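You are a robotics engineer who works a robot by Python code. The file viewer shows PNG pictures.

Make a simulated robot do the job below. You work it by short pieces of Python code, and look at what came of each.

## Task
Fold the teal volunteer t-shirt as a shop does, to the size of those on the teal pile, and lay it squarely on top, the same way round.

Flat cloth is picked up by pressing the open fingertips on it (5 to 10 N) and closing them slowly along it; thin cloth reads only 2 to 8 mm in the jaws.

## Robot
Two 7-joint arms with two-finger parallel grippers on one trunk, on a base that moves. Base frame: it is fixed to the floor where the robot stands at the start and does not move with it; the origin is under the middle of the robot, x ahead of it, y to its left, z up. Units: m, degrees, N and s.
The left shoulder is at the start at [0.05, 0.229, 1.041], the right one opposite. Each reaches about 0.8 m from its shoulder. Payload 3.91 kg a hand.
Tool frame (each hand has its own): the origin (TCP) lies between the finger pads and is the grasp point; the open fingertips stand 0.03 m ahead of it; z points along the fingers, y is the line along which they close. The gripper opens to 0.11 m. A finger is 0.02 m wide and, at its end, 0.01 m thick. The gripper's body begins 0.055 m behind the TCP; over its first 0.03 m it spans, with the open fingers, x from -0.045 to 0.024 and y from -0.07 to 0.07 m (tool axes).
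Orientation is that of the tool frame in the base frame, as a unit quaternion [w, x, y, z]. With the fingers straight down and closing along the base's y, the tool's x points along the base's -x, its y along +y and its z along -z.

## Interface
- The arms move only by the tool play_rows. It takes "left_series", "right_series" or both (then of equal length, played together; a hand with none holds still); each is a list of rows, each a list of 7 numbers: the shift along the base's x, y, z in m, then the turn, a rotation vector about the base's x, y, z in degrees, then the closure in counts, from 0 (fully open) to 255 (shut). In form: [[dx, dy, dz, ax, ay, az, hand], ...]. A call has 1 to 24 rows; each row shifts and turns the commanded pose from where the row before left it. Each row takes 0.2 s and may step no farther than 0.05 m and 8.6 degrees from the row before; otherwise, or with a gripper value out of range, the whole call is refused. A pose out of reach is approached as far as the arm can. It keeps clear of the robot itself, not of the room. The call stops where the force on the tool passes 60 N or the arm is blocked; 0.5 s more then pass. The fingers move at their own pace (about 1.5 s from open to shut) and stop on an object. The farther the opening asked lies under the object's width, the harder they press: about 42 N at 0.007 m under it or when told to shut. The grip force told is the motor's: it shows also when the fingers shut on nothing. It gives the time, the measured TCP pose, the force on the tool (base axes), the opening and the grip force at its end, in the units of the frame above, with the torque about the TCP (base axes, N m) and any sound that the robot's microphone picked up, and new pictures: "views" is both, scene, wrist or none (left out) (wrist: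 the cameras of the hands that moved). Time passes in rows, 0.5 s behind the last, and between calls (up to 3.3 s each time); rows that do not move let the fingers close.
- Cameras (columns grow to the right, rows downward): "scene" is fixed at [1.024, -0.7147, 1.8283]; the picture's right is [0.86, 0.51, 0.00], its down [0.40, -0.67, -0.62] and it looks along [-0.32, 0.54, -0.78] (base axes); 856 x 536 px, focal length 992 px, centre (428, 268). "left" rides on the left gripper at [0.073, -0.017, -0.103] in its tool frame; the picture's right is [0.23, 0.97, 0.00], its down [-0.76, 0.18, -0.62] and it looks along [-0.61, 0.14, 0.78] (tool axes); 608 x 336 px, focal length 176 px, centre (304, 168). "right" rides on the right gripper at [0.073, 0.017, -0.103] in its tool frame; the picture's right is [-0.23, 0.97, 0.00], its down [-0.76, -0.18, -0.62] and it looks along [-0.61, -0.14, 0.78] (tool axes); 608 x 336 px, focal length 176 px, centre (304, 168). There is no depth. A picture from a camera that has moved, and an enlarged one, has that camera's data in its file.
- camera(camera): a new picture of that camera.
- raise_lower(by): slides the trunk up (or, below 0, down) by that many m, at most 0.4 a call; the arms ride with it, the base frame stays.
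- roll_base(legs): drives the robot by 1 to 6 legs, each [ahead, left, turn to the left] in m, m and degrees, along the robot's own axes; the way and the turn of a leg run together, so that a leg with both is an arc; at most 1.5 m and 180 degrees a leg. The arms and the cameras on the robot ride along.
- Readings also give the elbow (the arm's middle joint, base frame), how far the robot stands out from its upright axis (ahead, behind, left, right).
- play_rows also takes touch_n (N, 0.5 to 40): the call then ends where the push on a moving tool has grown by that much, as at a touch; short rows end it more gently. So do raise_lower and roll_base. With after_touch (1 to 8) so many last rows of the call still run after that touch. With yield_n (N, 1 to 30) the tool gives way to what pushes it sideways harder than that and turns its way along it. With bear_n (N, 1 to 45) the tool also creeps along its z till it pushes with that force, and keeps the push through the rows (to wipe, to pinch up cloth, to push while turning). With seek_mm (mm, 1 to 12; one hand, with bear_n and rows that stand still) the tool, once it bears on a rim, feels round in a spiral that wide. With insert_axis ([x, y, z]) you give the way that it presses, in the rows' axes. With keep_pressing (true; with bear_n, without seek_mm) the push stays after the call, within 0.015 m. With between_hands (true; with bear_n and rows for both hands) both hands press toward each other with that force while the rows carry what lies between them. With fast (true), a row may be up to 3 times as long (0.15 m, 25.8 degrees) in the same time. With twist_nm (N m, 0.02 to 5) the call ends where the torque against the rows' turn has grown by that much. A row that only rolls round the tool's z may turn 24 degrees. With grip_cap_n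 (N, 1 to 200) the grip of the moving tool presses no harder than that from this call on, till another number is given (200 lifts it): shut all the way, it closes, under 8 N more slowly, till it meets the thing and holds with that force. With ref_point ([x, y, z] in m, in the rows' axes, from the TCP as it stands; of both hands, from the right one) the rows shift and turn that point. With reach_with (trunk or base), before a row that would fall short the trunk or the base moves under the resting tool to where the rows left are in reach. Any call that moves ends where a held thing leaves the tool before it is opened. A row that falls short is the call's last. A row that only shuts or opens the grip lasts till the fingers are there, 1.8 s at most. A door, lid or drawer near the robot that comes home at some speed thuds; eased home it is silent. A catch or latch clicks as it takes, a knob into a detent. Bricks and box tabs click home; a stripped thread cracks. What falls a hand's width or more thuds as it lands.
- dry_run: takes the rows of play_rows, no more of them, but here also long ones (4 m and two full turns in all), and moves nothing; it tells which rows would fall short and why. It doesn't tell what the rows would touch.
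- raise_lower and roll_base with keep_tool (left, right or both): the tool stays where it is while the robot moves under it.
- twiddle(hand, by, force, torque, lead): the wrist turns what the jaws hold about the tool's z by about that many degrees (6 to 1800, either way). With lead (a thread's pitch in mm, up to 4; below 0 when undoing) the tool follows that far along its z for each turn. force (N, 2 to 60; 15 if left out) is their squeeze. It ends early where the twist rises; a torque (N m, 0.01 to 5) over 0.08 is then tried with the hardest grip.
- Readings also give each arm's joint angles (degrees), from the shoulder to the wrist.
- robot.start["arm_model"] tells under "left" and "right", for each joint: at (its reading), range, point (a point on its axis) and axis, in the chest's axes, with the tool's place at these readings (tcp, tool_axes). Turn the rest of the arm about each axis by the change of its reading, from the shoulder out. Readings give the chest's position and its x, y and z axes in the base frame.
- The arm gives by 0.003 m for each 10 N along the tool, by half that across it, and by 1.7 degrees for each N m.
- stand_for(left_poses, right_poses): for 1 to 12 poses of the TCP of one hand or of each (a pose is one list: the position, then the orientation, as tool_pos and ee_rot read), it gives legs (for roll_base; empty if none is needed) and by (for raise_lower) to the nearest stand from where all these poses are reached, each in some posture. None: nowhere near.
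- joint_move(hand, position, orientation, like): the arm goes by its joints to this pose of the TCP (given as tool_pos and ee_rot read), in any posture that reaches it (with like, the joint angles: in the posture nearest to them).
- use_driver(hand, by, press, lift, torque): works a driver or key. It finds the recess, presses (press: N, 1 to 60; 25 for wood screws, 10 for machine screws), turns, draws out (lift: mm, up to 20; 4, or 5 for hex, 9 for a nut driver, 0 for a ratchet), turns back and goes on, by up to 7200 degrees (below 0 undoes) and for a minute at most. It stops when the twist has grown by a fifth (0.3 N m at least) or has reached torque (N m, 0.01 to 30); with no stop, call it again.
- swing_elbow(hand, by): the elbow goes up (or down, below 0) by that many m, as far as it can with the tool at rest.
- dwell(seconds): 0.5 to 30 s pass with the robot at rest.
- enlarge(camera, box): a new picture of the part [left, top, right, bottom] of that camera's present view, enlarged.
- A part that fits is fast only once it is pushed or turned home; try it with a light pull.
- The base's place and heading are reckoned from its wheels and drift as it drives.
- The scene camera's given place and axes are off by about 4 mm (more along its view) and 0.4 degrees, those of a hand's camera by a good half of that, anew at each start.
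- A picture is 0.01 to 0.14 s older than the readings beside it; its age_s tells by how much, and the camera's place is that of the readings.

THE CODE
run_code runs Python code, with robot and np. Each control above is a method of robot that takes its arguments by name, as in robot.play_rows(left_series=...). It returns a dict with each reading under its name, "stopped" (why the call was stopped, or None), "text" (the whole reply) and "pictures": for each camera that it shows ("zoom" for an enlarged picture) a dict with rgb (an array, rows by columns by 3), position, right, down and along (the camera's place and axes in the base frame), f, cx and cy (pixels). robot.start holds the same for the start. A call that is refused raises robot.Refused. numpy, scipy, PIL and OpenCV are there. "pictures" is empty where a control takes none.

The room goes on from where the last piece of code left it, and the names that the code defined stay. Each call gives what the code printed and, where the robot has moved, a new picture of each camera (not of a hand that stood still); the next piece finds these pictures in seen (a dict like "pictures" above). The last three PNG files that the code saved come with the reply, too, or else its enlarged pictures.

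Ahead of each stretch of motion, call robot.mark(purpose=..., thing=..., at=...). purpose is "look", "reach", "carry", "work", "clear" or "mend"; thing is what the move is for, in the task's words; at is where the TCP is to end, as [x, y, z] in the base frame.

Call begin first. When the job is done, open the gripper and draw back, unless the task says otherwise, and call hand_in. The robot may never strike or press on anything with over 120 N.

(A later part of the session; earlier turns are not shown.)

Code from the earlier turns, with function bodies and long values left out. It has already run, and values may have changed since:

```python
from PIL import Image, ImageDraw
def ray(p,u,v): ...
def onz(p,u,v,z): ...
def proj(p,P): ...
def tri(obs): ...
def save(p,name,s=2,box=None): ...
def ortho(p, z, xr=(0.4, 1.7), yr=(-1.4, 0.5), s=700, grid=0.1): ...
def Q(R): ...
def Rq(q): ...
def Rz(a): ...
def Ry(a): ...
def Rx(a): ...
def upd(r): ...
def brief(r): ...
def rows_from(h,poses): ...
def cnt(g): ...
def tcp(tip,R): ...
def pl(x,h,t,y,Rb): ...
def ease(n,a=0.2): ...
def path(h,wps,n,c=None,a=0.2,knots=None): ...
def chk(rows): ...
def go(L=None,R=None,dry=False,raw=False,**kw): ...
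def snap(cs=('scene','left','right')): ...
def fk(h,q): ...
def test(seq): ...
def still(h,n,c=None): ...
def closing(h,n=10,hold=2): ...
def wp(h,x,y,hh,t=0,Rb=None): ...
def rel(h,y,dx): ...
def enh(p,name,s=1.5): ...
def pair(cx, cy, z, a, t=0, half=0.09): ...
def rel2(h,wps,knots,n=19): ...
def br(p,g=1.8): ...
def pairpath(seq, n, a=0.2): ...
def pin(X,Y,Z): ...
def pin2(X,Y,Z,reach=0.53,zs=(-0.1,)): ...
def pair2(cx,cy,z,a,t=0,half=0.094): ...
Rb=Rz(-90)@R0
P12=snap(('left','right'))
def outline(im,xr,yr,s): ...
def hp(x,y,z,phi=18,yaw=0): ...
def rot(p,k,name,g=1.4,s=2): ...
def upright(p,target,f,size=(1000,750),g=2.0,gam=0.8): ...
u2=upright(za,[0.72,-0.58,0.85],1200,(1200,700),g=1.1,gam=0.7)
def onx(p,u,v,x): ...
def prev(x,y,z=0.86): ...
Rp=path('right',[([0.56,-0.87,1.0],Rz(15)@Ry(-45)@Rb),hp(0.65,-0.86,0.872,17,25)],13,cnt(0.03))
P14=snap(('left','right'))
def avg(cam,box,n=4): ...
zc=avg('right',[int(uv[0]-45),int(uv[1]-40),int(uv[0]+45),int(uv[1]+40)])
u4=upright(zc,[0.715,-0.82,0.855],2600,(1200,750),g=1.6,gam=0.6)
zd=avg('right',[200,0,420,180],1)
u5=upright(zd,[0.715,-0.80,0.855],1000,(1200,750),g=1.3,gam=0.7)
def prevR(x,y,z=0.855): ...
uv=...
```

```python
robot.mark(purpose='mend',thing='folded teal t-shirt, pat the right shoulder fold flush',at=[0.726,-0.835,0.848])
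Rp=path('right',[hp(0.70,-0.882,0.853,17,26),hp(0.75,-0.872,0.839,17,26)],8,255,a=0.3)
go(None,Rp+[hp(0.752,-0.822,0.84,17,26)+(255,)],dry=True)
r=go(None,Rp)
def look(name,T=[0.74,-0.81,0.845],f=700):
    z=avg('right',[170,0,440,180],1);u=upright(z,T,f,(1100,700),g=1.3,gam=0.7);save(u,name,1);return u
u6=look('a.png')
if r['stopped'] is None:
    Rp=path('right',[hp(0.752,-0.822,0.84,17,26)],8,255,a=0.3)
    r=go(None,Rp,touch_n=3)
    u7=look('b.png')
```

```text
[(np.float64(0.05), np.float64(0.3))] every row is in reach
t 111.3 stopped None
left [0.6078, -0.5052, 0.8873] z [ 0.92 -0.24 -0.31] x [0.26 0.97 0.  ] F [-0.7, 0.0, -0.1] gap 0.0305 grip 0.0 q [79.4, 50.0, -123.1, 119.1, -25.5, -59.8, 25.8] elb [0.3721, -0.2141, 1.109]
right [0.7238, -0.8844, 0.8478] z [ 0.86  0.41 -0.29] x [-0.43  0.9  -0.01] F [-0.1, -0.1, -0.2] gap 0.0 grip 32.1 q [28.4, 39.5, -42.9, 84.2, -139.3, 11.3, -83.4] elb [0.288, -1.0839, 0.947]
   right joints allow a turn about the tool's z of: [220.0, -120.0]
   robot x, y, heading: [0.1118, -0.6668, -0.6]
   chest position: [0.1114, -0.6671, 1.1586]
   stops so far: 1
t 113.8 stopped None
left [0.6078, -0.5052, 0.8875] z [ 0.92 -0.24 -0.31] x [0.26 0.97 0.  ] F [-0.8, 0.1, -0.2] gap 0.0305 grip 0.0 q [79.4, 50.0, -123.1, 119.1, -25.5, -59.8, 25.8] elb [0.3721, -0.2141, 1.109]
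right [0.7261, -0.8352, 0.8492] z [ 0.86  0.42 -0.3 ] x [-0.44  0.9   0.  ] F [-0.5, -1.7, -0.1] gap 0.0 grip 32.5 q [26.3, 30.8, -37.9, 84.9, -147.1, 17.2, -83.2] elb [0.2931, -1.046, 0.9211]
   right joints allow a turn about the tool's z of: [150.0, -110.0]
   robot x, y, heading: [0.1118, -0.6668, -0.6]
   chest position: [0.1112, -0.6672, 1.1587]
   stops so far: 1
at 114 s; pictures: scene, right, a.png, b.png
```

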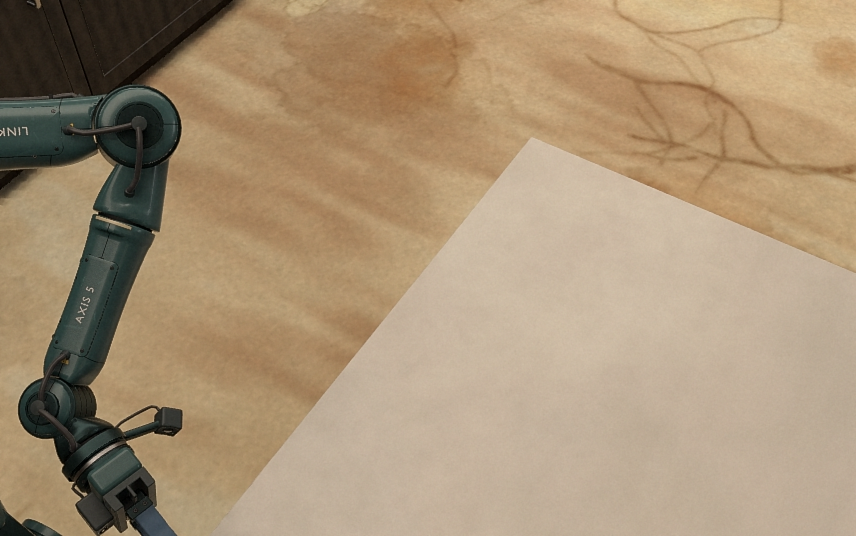

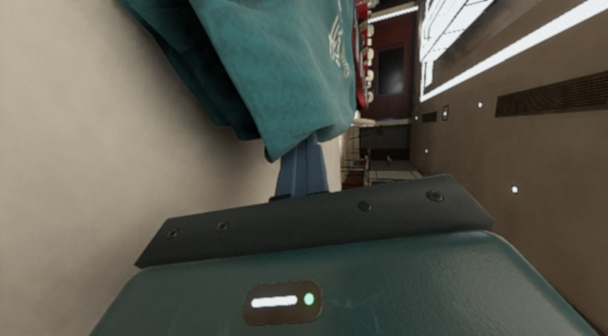

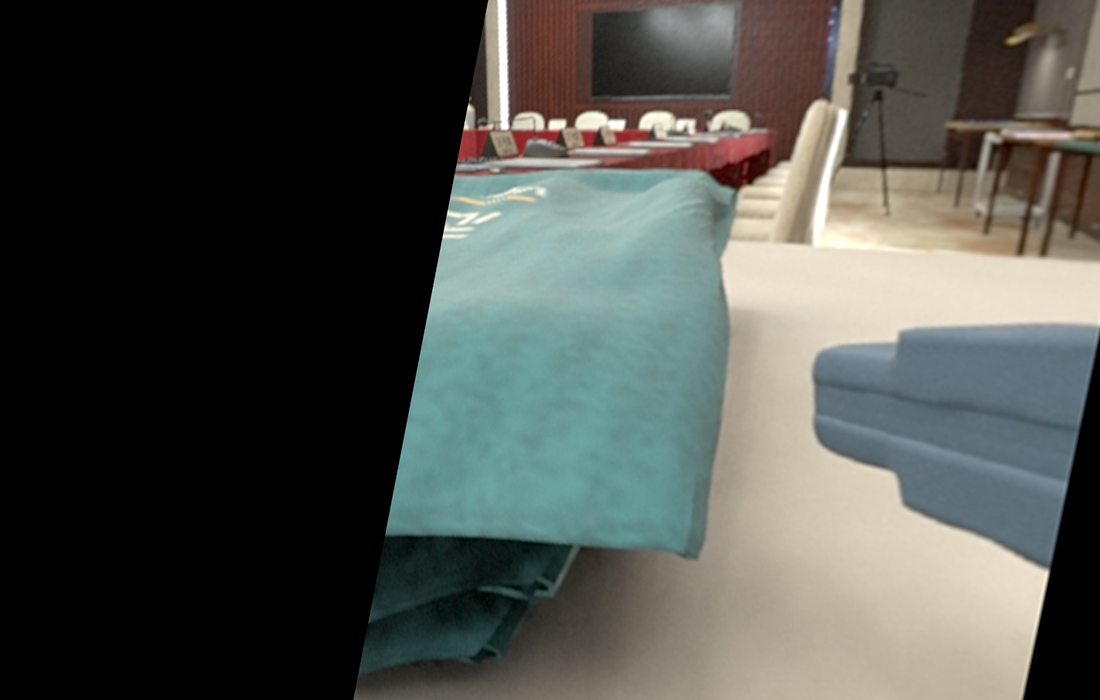

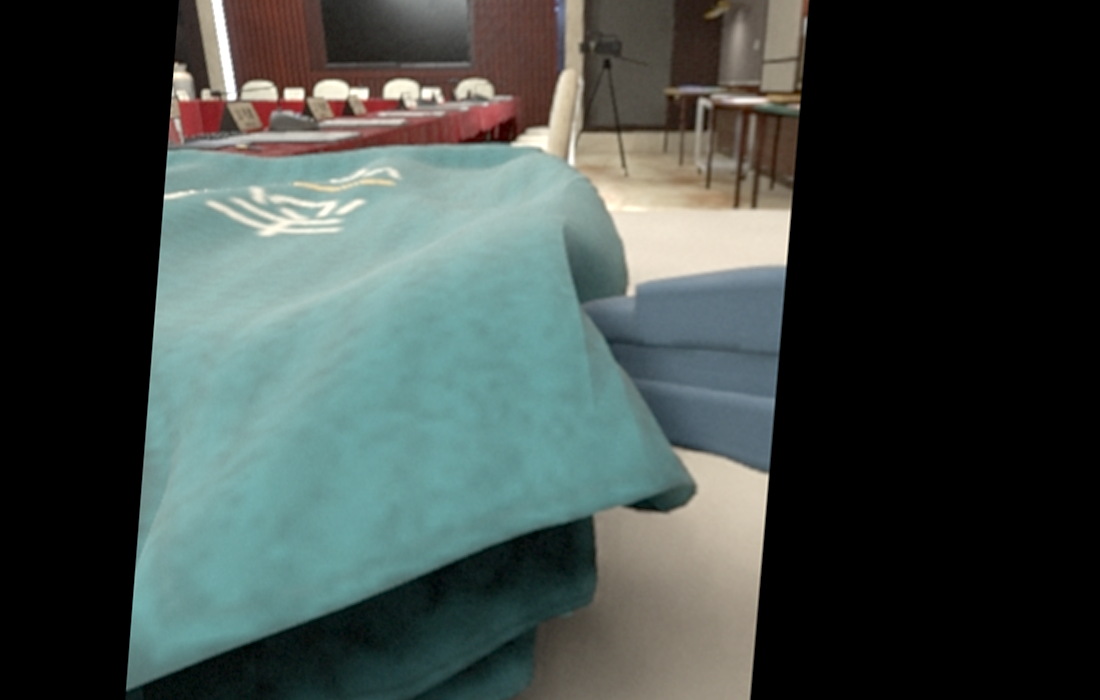

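```python
print('corner',[np.round(onx(u7,690,500,x),3) for x in (0.70,0.71)],'pile',np.round(onx(u7,595,600,0.70),3))
Rp=path('right',[hp(0.735,-0.823,0.838,17,26),hp(0.712,-0.823,0.834,17,26)],7,255,a=0.3)
go(None,Rp,dry=True)
r=go(None,Rp,touch_n=3)
u8=look('a.png')
Rp=path('right',[hp(0.708,-0.858,0.838,17,26),hp(0.66,-0.875,0.865,17,27)],8,255,a=0.3)
r=go(None,Rp)
u9=look('b.png',f=900)
```

```text
corner [array([ 0.7  , -0.832,  0.837]), array([ 0.71 , -0.834,  0.83 ])] pile [ 0.7   -0.818  0.818]
[(np.float64(0.008), np.float64(0.2))] every row is in reach
t 116.3 stopped None
left [0.6079, -0.5051, 0.8874] z [ 0.92 -0.24 -0.31] x [0.26 0.97 0.  ] F [-0.5, -0.4, -0.1] gap 0.0305 grip 0.0 q [79.3, 50.0, -123.1, 119.0, -25.7, -59.8, 25.8] elb [0.3721, -0.2141, 1.109]
right [0.6868, -0.8355, 0.843] z [ 0.86  0.42 -0.29] x [-0.43  0.9   0.  ] F [0.4, -0.2, -0.4] gap 0.0 grip 32.6 q [16.0, 29.4, -29.9, 93.3, -150.4, 20.2, -86.0] elb [0.251, -1.0409, 0.8999]
   right joints allow a turn about the tool's z of: [110.0, -110.0]
   robot x, y, heading: [0.1118, -0.6668, -0.6]
   chest position: [0.1113, -0.6672, 1.1593]
   stops so far: 1
t 118.4 stopped None
left [0.6078, -0.5051, 0.8874] z [ 0.92 -0.24 -0.31] x [0.26 0.97 0.  ] F [-0.6, 0.0, -0.2] gap 0.0305 grip 0.0 q [79.3, 50.0, -123.1, 119.0, -25.6, -59.8, 25.8] elb [0.3721, -0.2141, 1.109]
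right [0.6344, -0.8875, 0.874] z [ 0.85  0.44 -0.29] x [-0.46  0.89  0.  ] F [0.2, -0.3, -0.4] gap 0.0 grip 32.7 q [7.3, 44.0, -25.5, 106.9, -144.1, 19.2, -83.1] elb [0.2052, -1.106, 0.9341]
   right joints allow a turn about the tool's z of: [160.0, -110.0]
   robot x, y, heading: [0.1118, -0.6668, -0.6]
   chest position: [0.1113, -0.6671, 1.1591]
   stops so far: 1
at 118 s; pictures: scene, right, a.png, b.png
```

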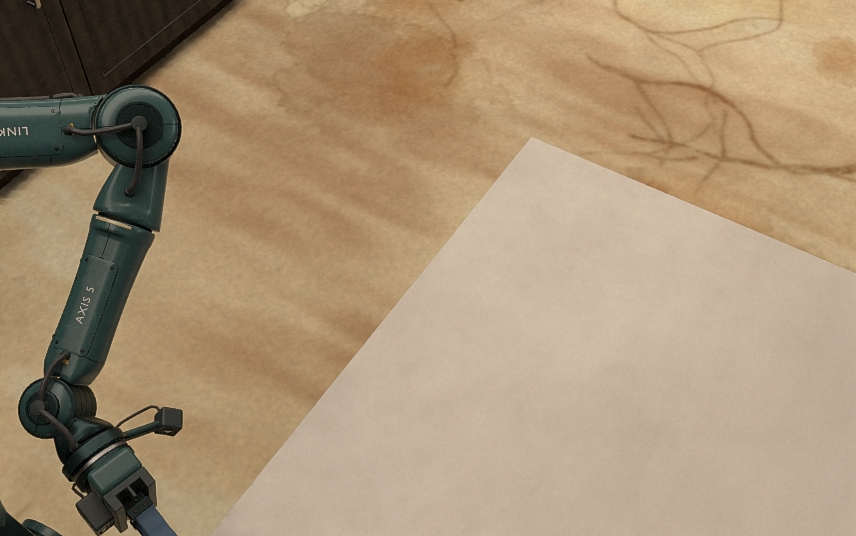

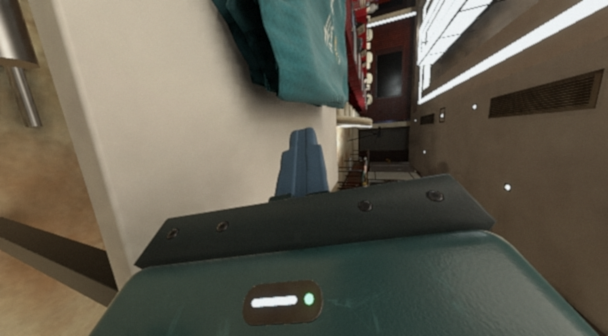

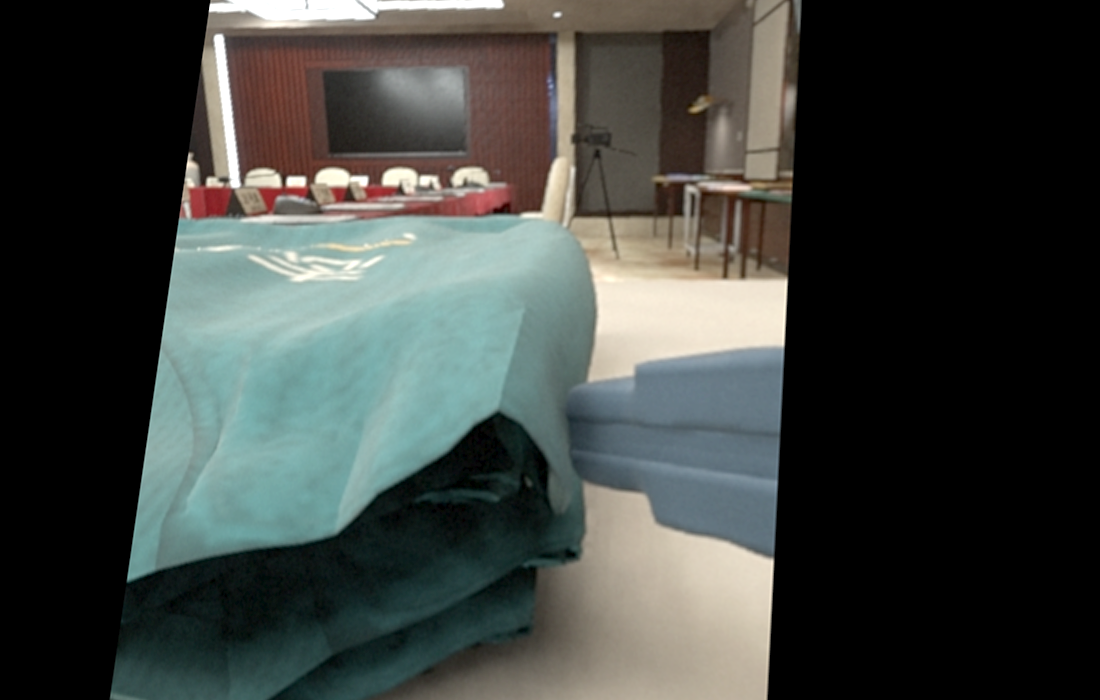

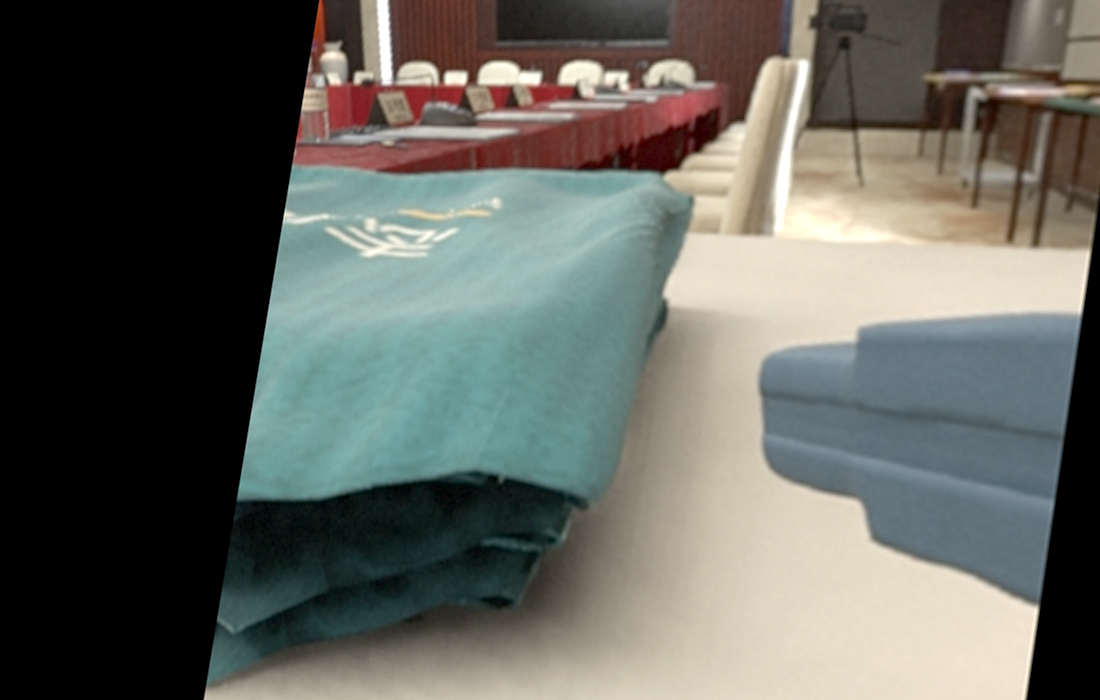

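```python
print('right corner',[np.round(onx(u9,595,500,x),3) for x in (0.70,0.71)],'pile',np.round(onx(u9,563,538,0.70),3),'edge',np.round(onx(u9,632,385,0.76),3))
zl_=avg('left',[180,20,440,190],2)
u10=upright(zl_,[0.72,-0.58,0.85],1200,(1200,700),g=1.1,gam=0.7);save(u10,'a.png',1)
Image.fromarray(np.dstack([u2['rgb'][:,:,1],u10['rgb'][:,:,1],u10['rgb'][:,:,1]])).save('b.png')
```

```text
right corner [array([ 0.7  , -0.831,  0.823]), array([ 0.71 , -0.829,  0.818])] pile [ 0.7   -0.823  0.812] edge [ 0.76  -0.829  0.83 ]
at 118 s; pictures: a.png, b.png
```

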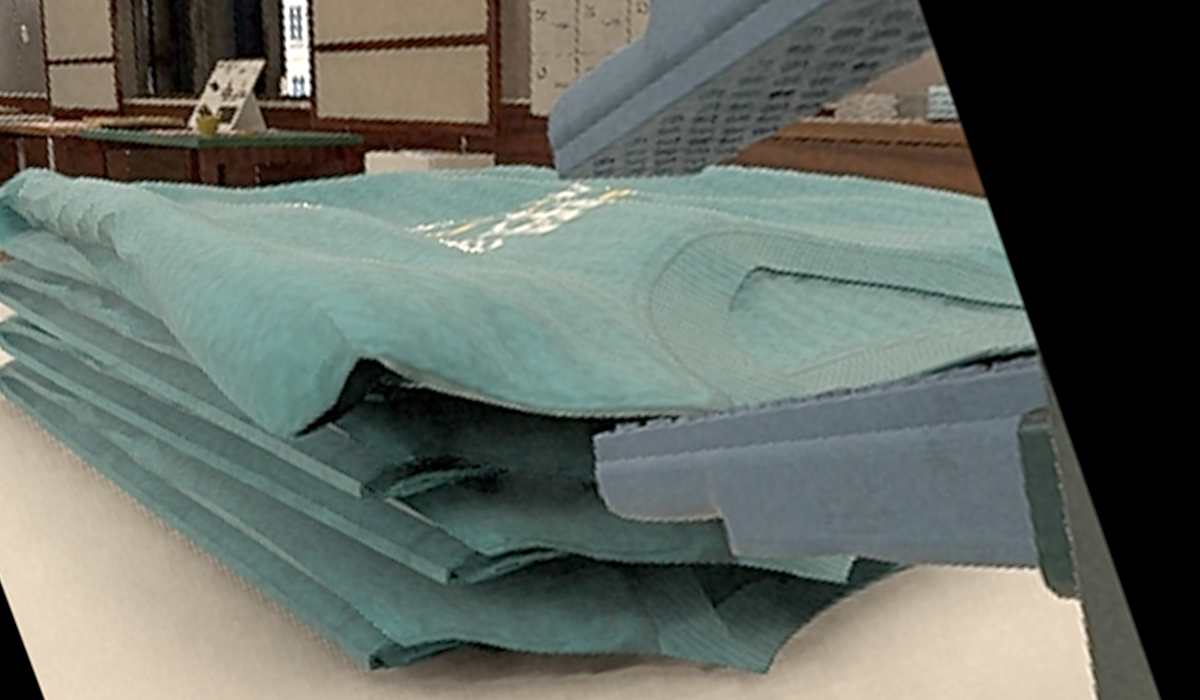

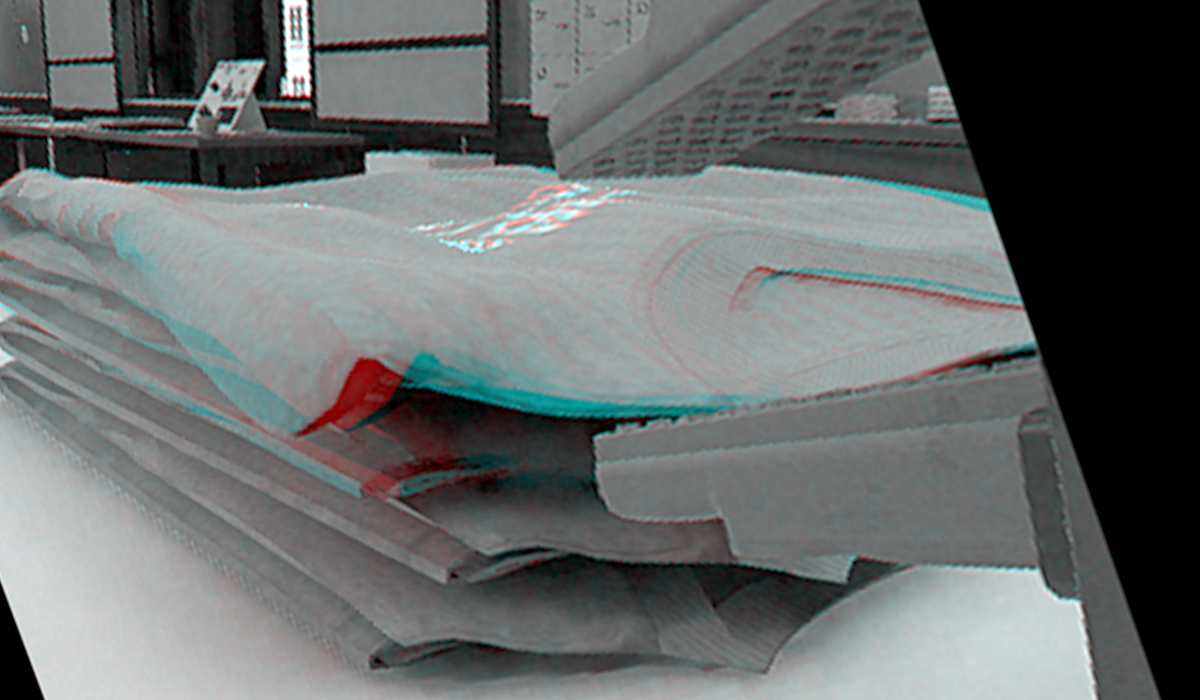

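```python
robot.mark(purpose='mend',thing='folded teal t-shirt, pat the left shoulder fold flush',at=[0.712,-0.52,0.865])
Lp=path('left',[hp(0.685,-0.478,0.866,17,-13),hp(0.735,-0.472,0.857,17,-12)],8,255,a=0.3)
go(Lp+[hp(0.735,-0.525,0.857,17,-12)+(255,)],dry=True)
r=go(Lp)
z=avg('left',[170,0,440,190],2);u11=upright(z,[0.74,-0.53,0.85],800,(1200,750),g=1.1,gam=0.7);save(u11,'a.png',1)
print(z['position'])
```

```text
[(np.float64(0.053), np.float64(0.7))] every row is in reach
t 120.3 stopped None
left [0.7071, -0.4668, 0.8659] z [ 0.94 -0.2  -0.29] x [ 0.21  0.98 -0.  ] F [-0.8, -0.1, -0.2] gap 0.0 grip 32.7 q [78.8, 44.7, -120.6, 96.3, -27.4, -46.0, 35.4] elb [0.3911, -0.235, 1.104]
right [0.6345, -0.8875, 0.8737] z [ 0.85  0.44 -0.29] x [-0.46  0.89  0.  ] F [0.0, -0.1, -0.3] gap 0.0 grip 33.0 q [7.3, 43.9, -25.6, 106.8, -144.0, 19.1, -83.1] elb [0.2052, -1.106, 0.9341]
   left joints allow a turn about the tool's z of: [220.0, -290.0]
   robot x, y, heading: [0.1118, -0.6668, -0.6]
   chest position: [0.1113, -0.6671, 1.1595]
   stops so far: 1
[ 0.6214 -0.3741  0.8795]
at 120 s; pictures: scene, left, a.png
```

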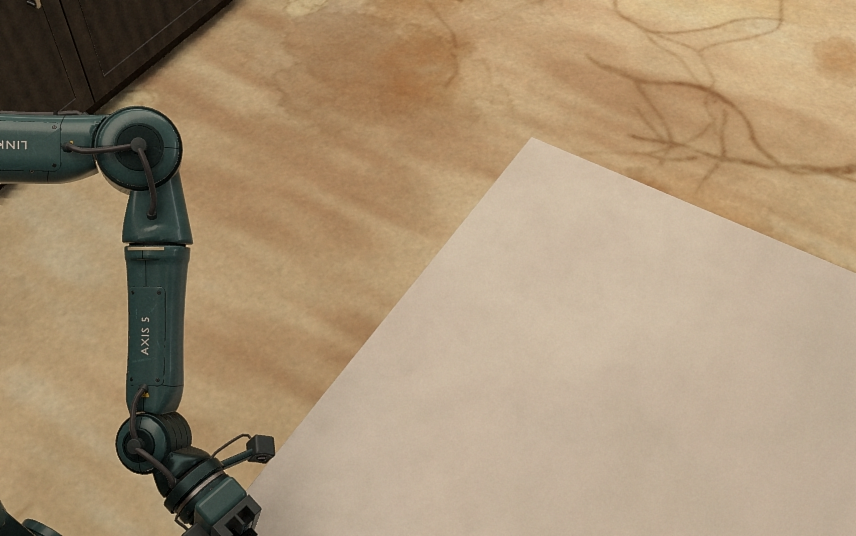

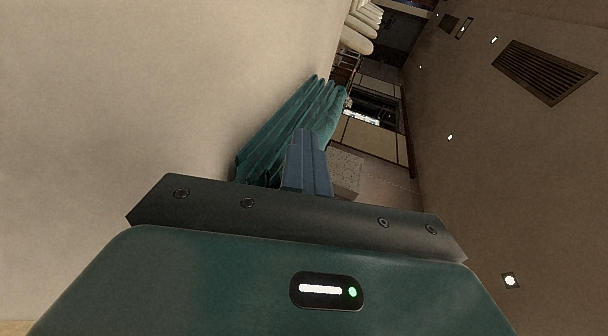

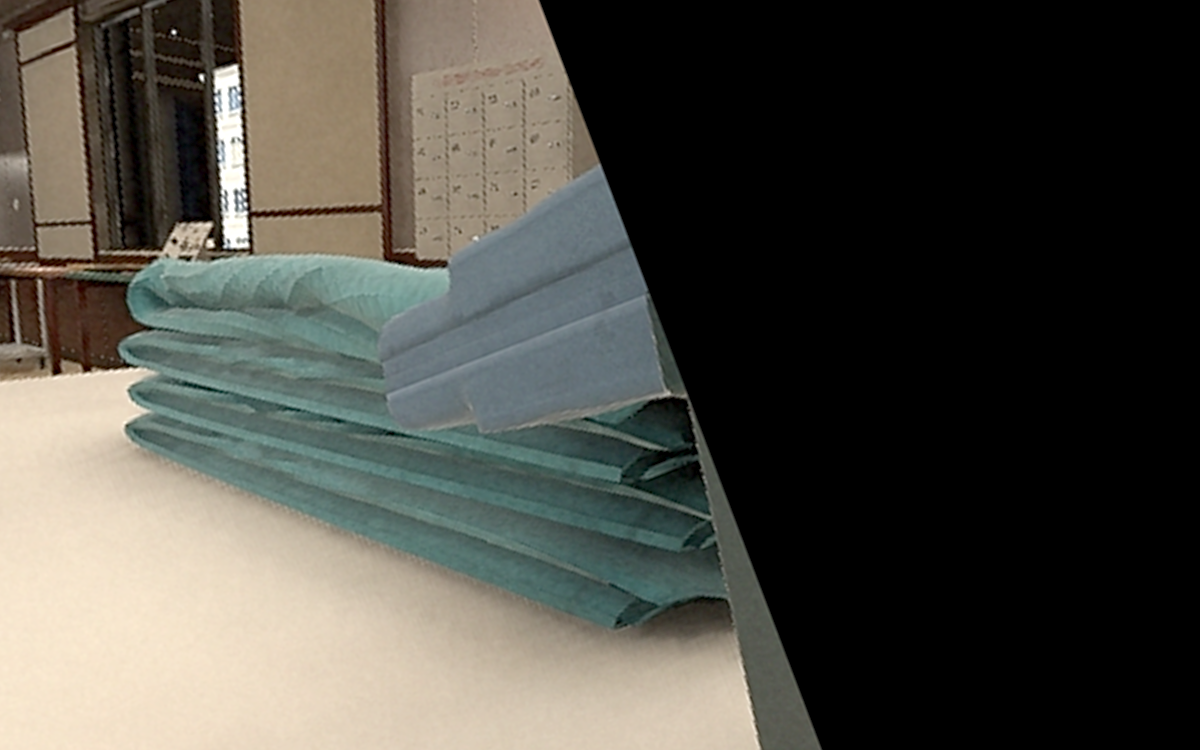

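```python
for n,a,b in (('mine',(610,427),(295,436)),('top',(623,484),(361,497)),('second',(683,551),(448,581)),('bottom',(616,628),(372,668))):
    print(n,tri([(u11,*a),(u10,*b)]))
print('far ends',[np.round(onx(u11,*uv,1.02),3) for uv in ((127,295),(150,262),(118,348),(127,392),(124,430))])
```

```text
mine (array([ 0.71893712, -0.50564754,  0.8442622 ]), [array([-0.3, -1.9]), array([0.3, 2.3])])
top (array([ 0.72876836, -0.52415502,  0.8259936 ]), [array([-0.3, -2.1]), array([0.2, 2.5])])
second (array([ 0.72074805, -0.53886525,  0.80665591]), [array([-0.2, -1.8]), array([0. , 2.2])])
bottom (array([ 0.73302163, -0.52744378,  0.78679012]), [array([-0.1, -0.9]), array([-0.1,  1.1])])
far ends [array([ 1.02 , -0.537,  0.861]), array([ 1.02 , -0.548,  0.876]), array([ 1.02 , -0.531,  0.837]), array([ 1.02 , -0.533,  0.816]), array([ 1.02 , -0.531,  0.798])]
at 120 s; pictures: none, as the robot has not moved
```

```python
Lp=path('left',[hp(0.748,-0.492,0.85,17,-12),hp(0.75,-0.527,0.849,17,-12),hp(0.728,-0.531,0.847,17,-12)],14,255,a=0.2)
go(Lp,dry=True)
r=go(Lp,touch_n=2.5)
z=avg('left',[170,0,440,190],1);u12=upright(z,[0.74,-0.55,0.85],700,(1200,750),g=1.1,gam=0.7);save(u12,'a.png',1)
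Lp=path('left',[hp(0.724,-0.492,0.85,17,-12),hp(0.655,-0.485,0.875,17,-13)],9,255,a=0.3)
r=go(Lp)
z=avg('left',[170,0,440,190],2);u13=upright(z,[0.73,-0.55,0.85],1100,(1200,750),g=1.1,gam=0.7);save(u13,'b.png',1)
u14=look('c.png',f=900)
```

```text
[(np.float64(0.009), np.float64(0.1))] every row is in reach
t 123.4 stopped stopped in row 9 (left hand): the force on the tool changed by as much as was asked; the commanded pose now lies on the row's line, as far along as the tool got
left [0.7218, -0.5106, 0.8586] z [ 0.93 -0.2  -0.3 ] x [0.21 0.98 0.  ] F [-0.7, 0.0, -0.1] gap 0.0 grip 33.1 q [77.9, 36.7, -119.8, 91.7, -22.4, -48.4, 33.2] elb [0.4159, -0.2703, 1.0949]
right [0.6346, -0.8876, 0.8738] z [ 0.85  0.44 -0.29] x [-0.46  0.89  0.  ] F [0.1, -0.4, -0.4] gap 0.0 grip 32.6 q [7.4, 44.0, -25.5, 106.9, -144.0, 19.1, -83.1] elb [0.2052, -1.106, 0.9341]
   left joints allow a turn about the tool's z of: [220.0, -280.0]
   robot x, y, heading: [0.1118, -0.6669, -0.6]
   chest position: [0.1113, -0.6672, 1.1591]
   stops so far: 1
   stopped in row 9 (left hand): the force on the tool changed by as much as was asked; the commanded pose now lies on the row's line, as far along as the tool got
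t 125.4 stopped None
left [0.6268, -0.4783, 0.8835] z [ 0.93 -0.22 -0.29] x [ 0.22  0.97 -0.01] F [-0.5, -0.2, -0.2] gap 0.0 grip 32.4 q [79.1, 52.2, -122.7, 115.0, -28.0, -56.5, 29.1] elb [0.3632, -0.206, 1.1099]
right [0.6345, -0.8875, 0.8738] z [ 0.85  0.44 -0.29] x [-0.46  0.89  0.  ] F [0.1, -0.4, -0.3] gap 0.0 grip 32.4 q [7.4, 44.0, -25.6, 106.8, -144.0, 19.1, -83.1] elb [0.2052, -1.106, 0.9341]
   left joints allow a turn about the tool's z of: [220.0, -280.0]
   robot x, y, heading: [0.1118, -0.6668, -0.6]
   chest position: [0.1113, -0.6671, 1.1594]
   stops so far: 1
at 125 s; pictures: scene, left, a.png, b.png, c.png
```

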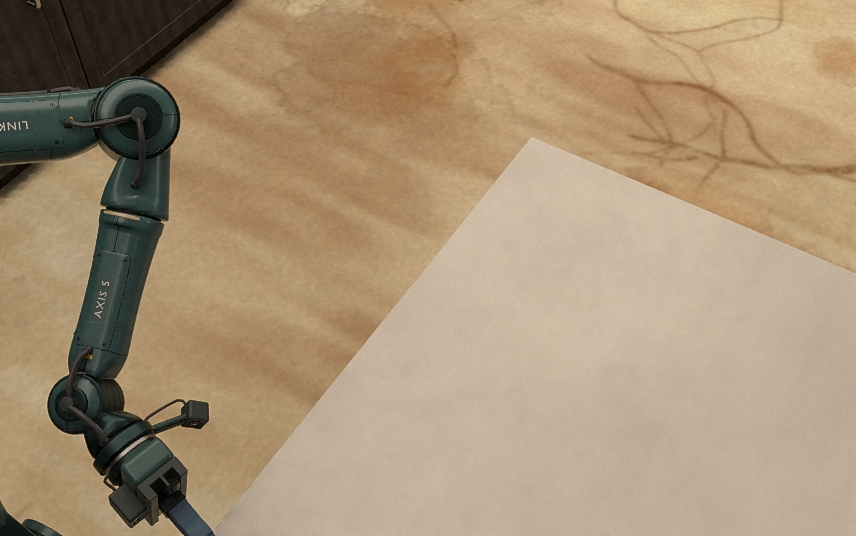

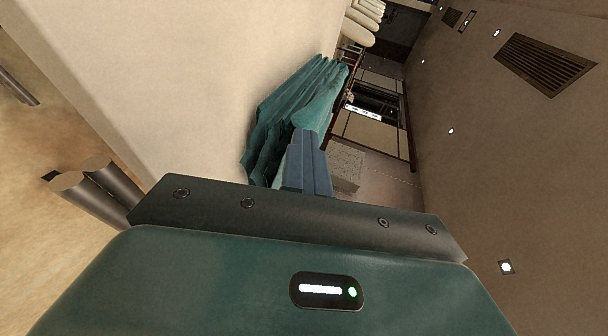

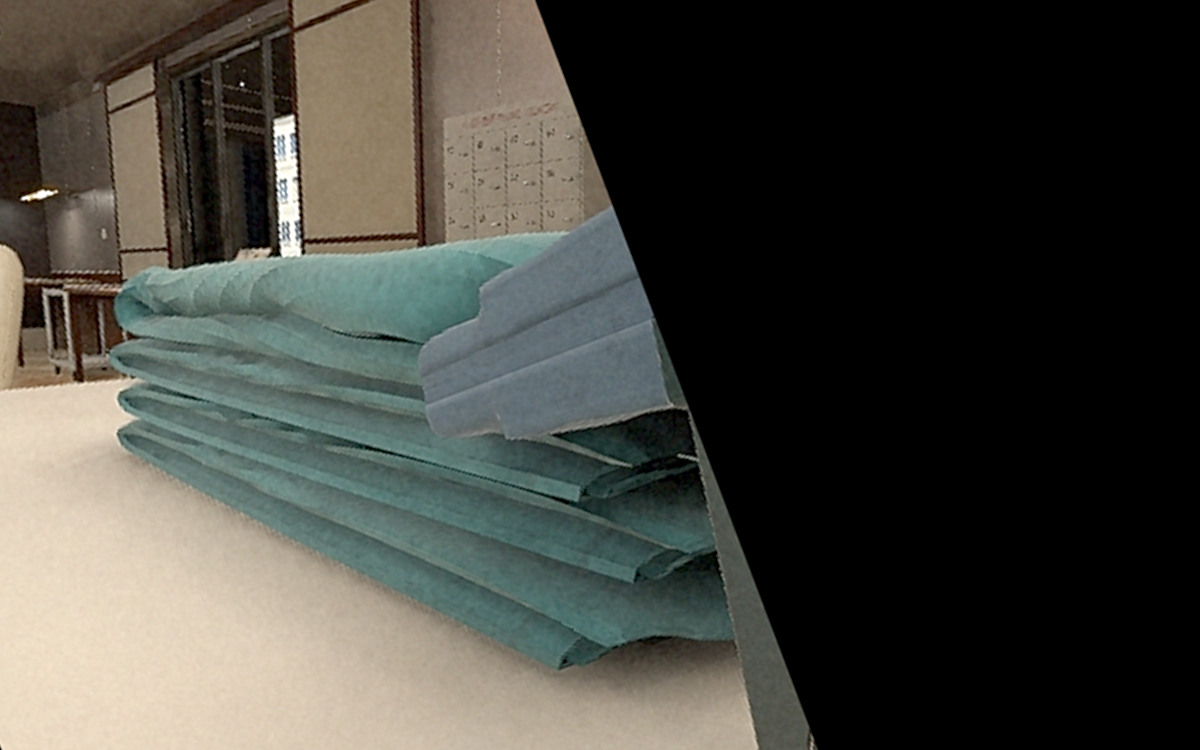

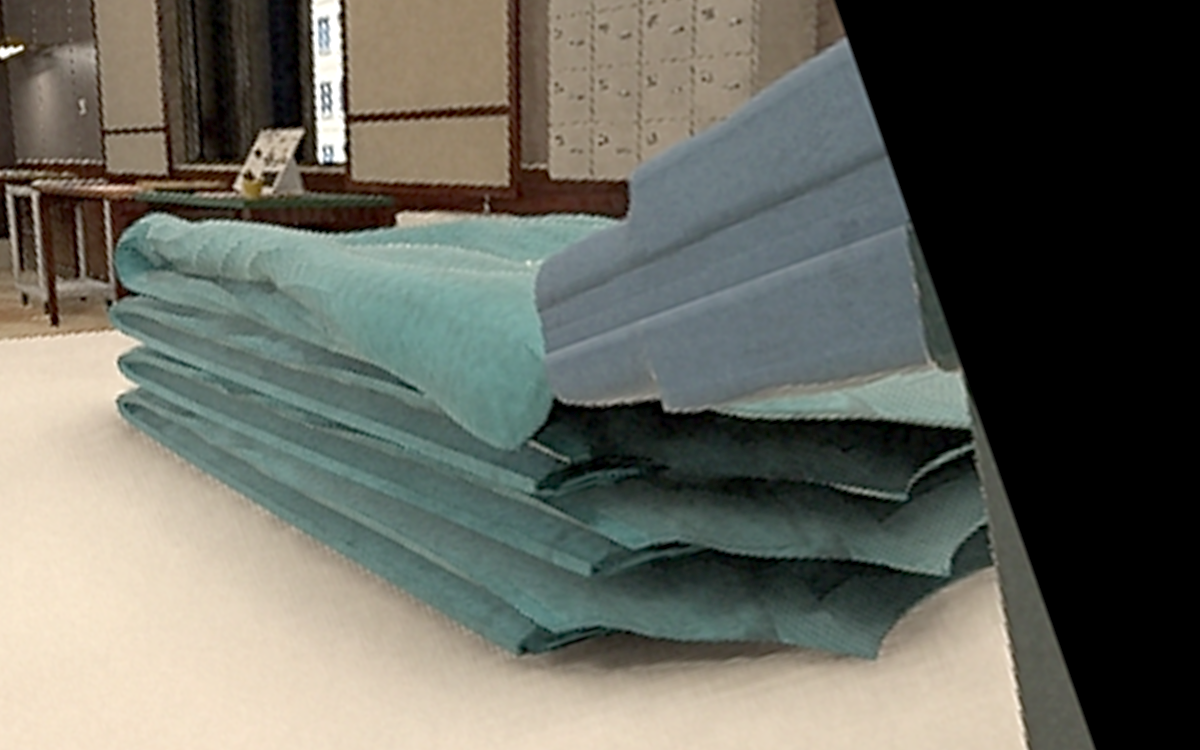

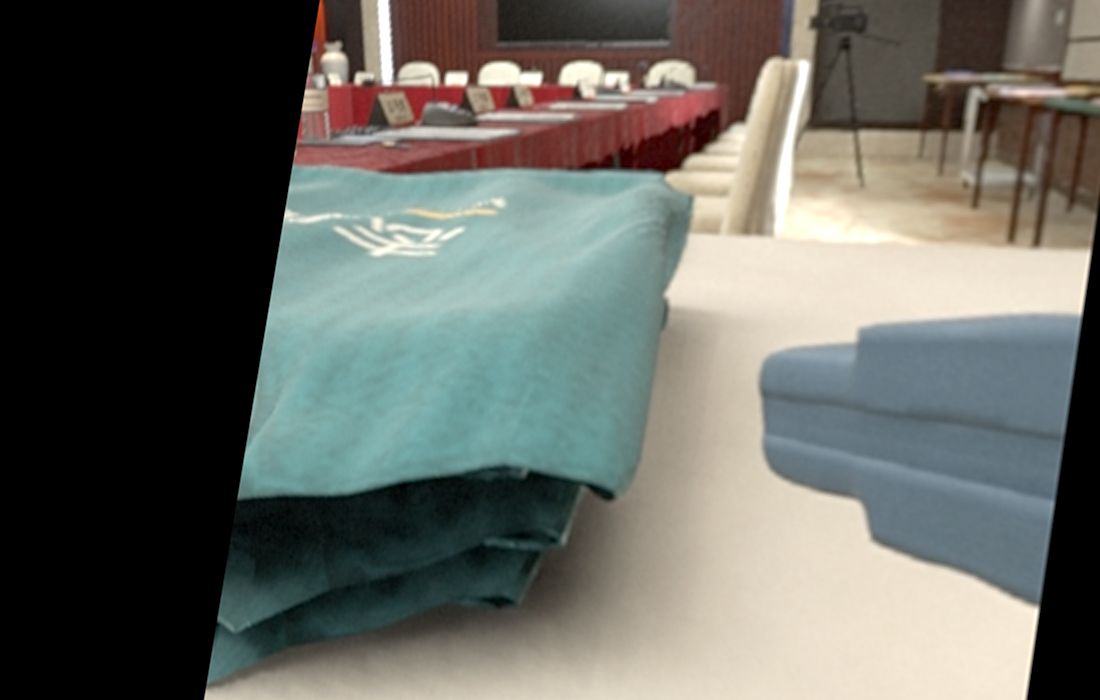

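```python
print('left mine',[np.round(onx(u13,512,448,x),3) for x in (0.714,0.719,0.724)],'top shirt',np.round(onx(u13,535,495,0.728),3),'second',np.round(onx(u13,590,575,0.7207),3),'bottom',np.round(onx(u13,523,654,0.733),3))
print('right mine',[np.round(onx(u14,*uv,x),3) for uv,x in (((615,497),0.703),((637,470),0.72),((655,350),0.77))],'second',np.round(onx(u14,565,543,0.70),3))
```

```text
left mine [array([ 0.714, -0.512,  0.842]), array([ 0.719, -0.516,  0.841]), array([ 0.724, -0.52 ,  0.839])] top shirt [ 0.728 -0.529  0.826] second [ 0.721 -0.539  0.807] bottom [ 0.733 -0.529  0.786]
right mine [array([ 0.703, -0.835,  0.823]), array([ 0.72 , -0.837,  0.822]), array([ 0.77 , -0.834,  0.837])] second [ 0.7   -0.824  0.811]
at 125 s; pictures: none, as the robot has not moved
```

```python
robot.mark(purpose='clear',thing='folded teal t-shirt on the pile',at=[0.55,-0.52,1.13])
Lp=path('left',[([0.595,-0.485,0.96],Rz(-9)@Ry(-62)@Rb),([0.55,-0.52,1.13],Rz(0)@Ry(-40)@Rb)],11,0)
Rp=path('right',[([0.60,-0.895,0.95],Rz(23)@Ry(-63)@Rb),([0.52,-0.90,1.11],Rz(15)@Ry(-42)@Rb)],11,0)
go(Lp,Rp,dry=True)
r=go(Lp,Rp)
z=avg('left',[190,20,450,200],2)
xr,yr=(0.6,1.1),(-0.95,-0.45)
outline(ortho(z,0.86,xr,yr,1800,0.05),xr,yr,1800).save('a.png')
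save(upright(z,[0.84,-0.67,0.85],900,(1000,700),g=1.1,gam=0.85),'b.png',1)
z=avg('right',[190,0,450,150],2)
outline(ortho(z,0.845,xr,yr,1800,0.05),xr,yr,1800).save('c.png')
```

```text
[(np.float64(0.03), np.float64(4.2)), (np.float64(0.03), np.float64(3.8))] every row is in reach
t 128.1 stopped None
left [0.5498, -0.5202, 1.1295] z [ 0.65 -0.   -0.76] x [0. 1. 0.] F [-0.4, 0.1, 0.1] gap 0.1096 grip 0.1 q [127.5, 46.1, -105.3, 129.0, 77.4, -78.2, -5.5] elb [0.3499, -0.2299, 1.295]
right [0.5198, -0.9003, 1.1099] z [ 0.65  0.17 -0.74] x [-0.26  0.97  0.  ] F [0.0, -0.5, 0.1] gap 0.1096 grip 0.1 q [49.9, 53.5, -19.4, 137.9, -114.5, 102.7, -48.5] elb [0.3139, -1.1428, 1.0519]
   left joints allow a turn about the tool's z of: [170.0, -180.0]
   right joints allow a turn about the tool's z of: [220.0, -130.0]
   robot x, y, heading: [0.1118, -0.6668, -0.6]
   chest position: [0.1113, -0.6671, 1.1596]
   stops so far: 1
at 128 s; pictures: scene, right, left, a.png, b.png, c.png
```

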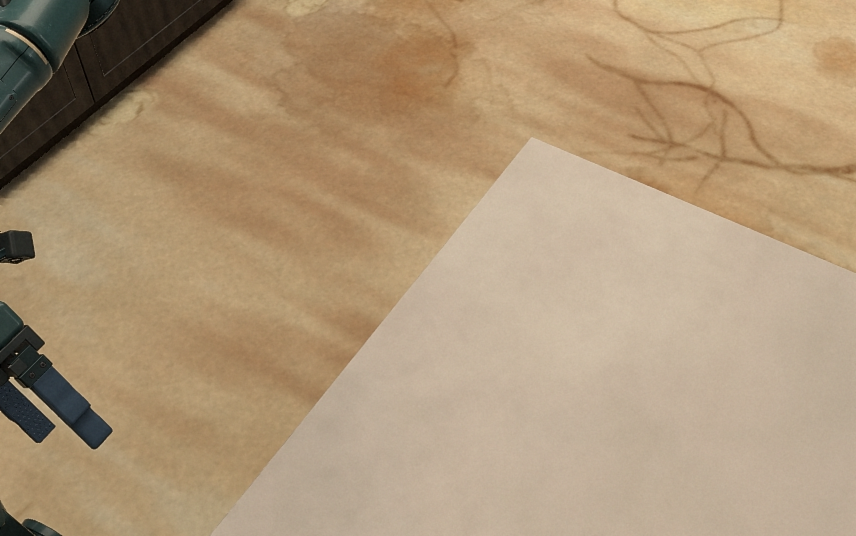

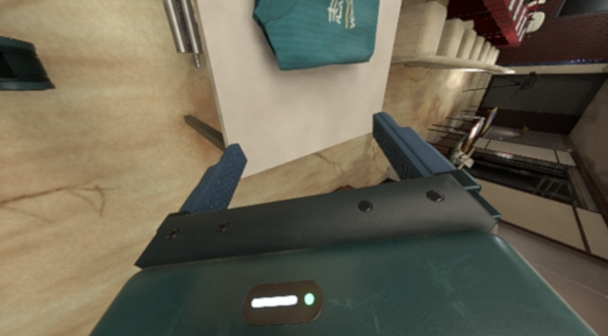

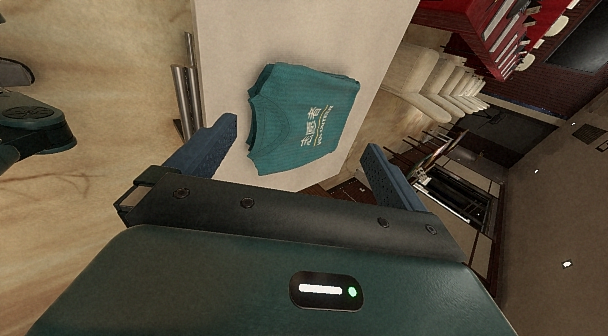

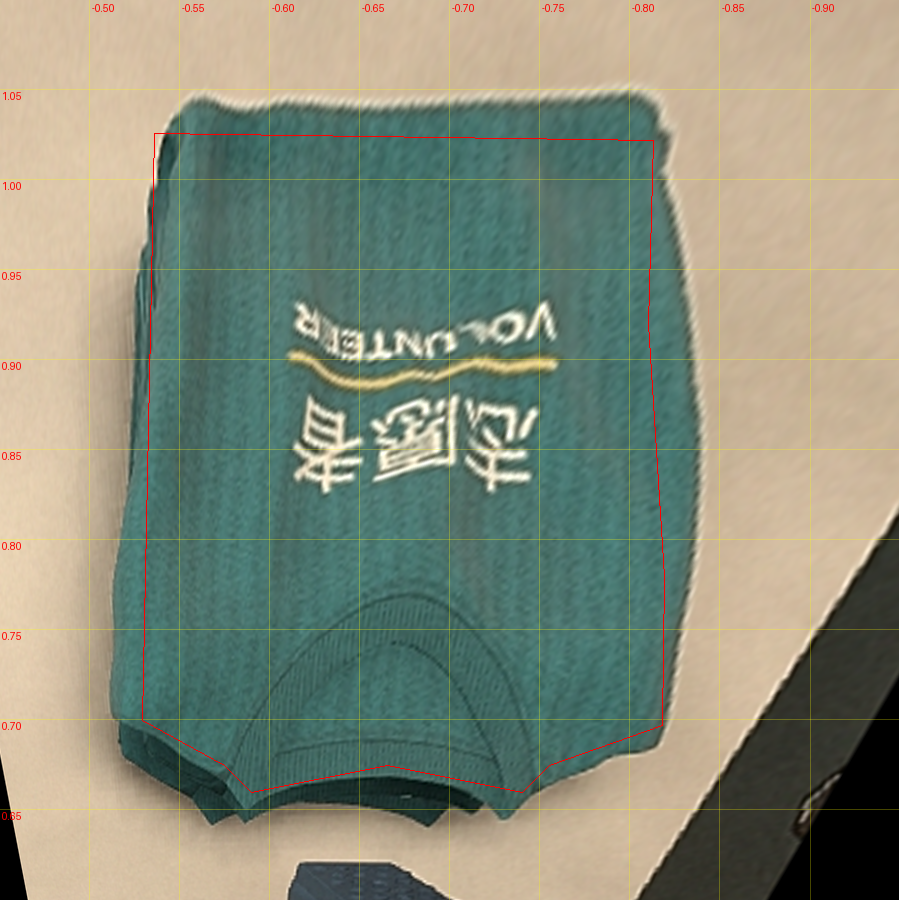

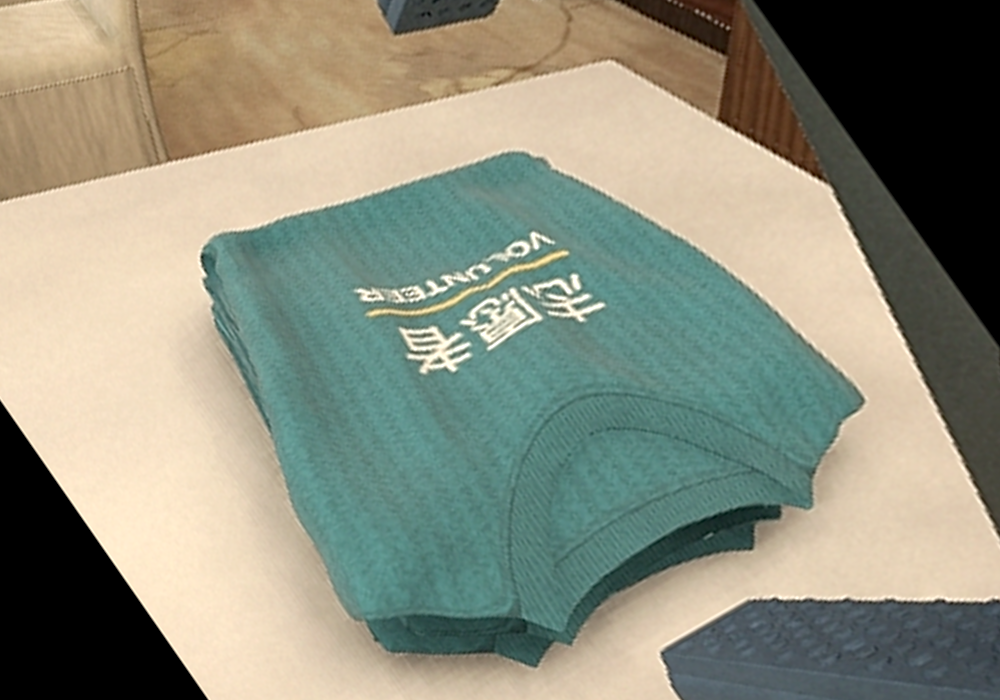

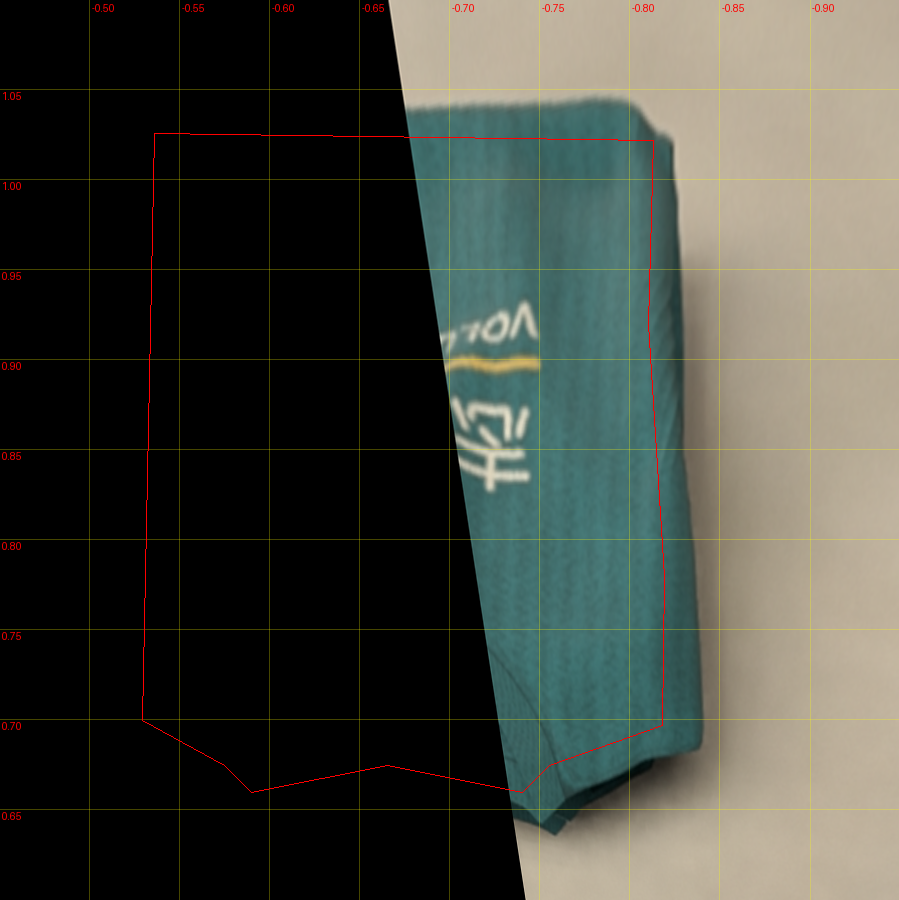

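Request:
hand_in()

```text
Handed in.
```

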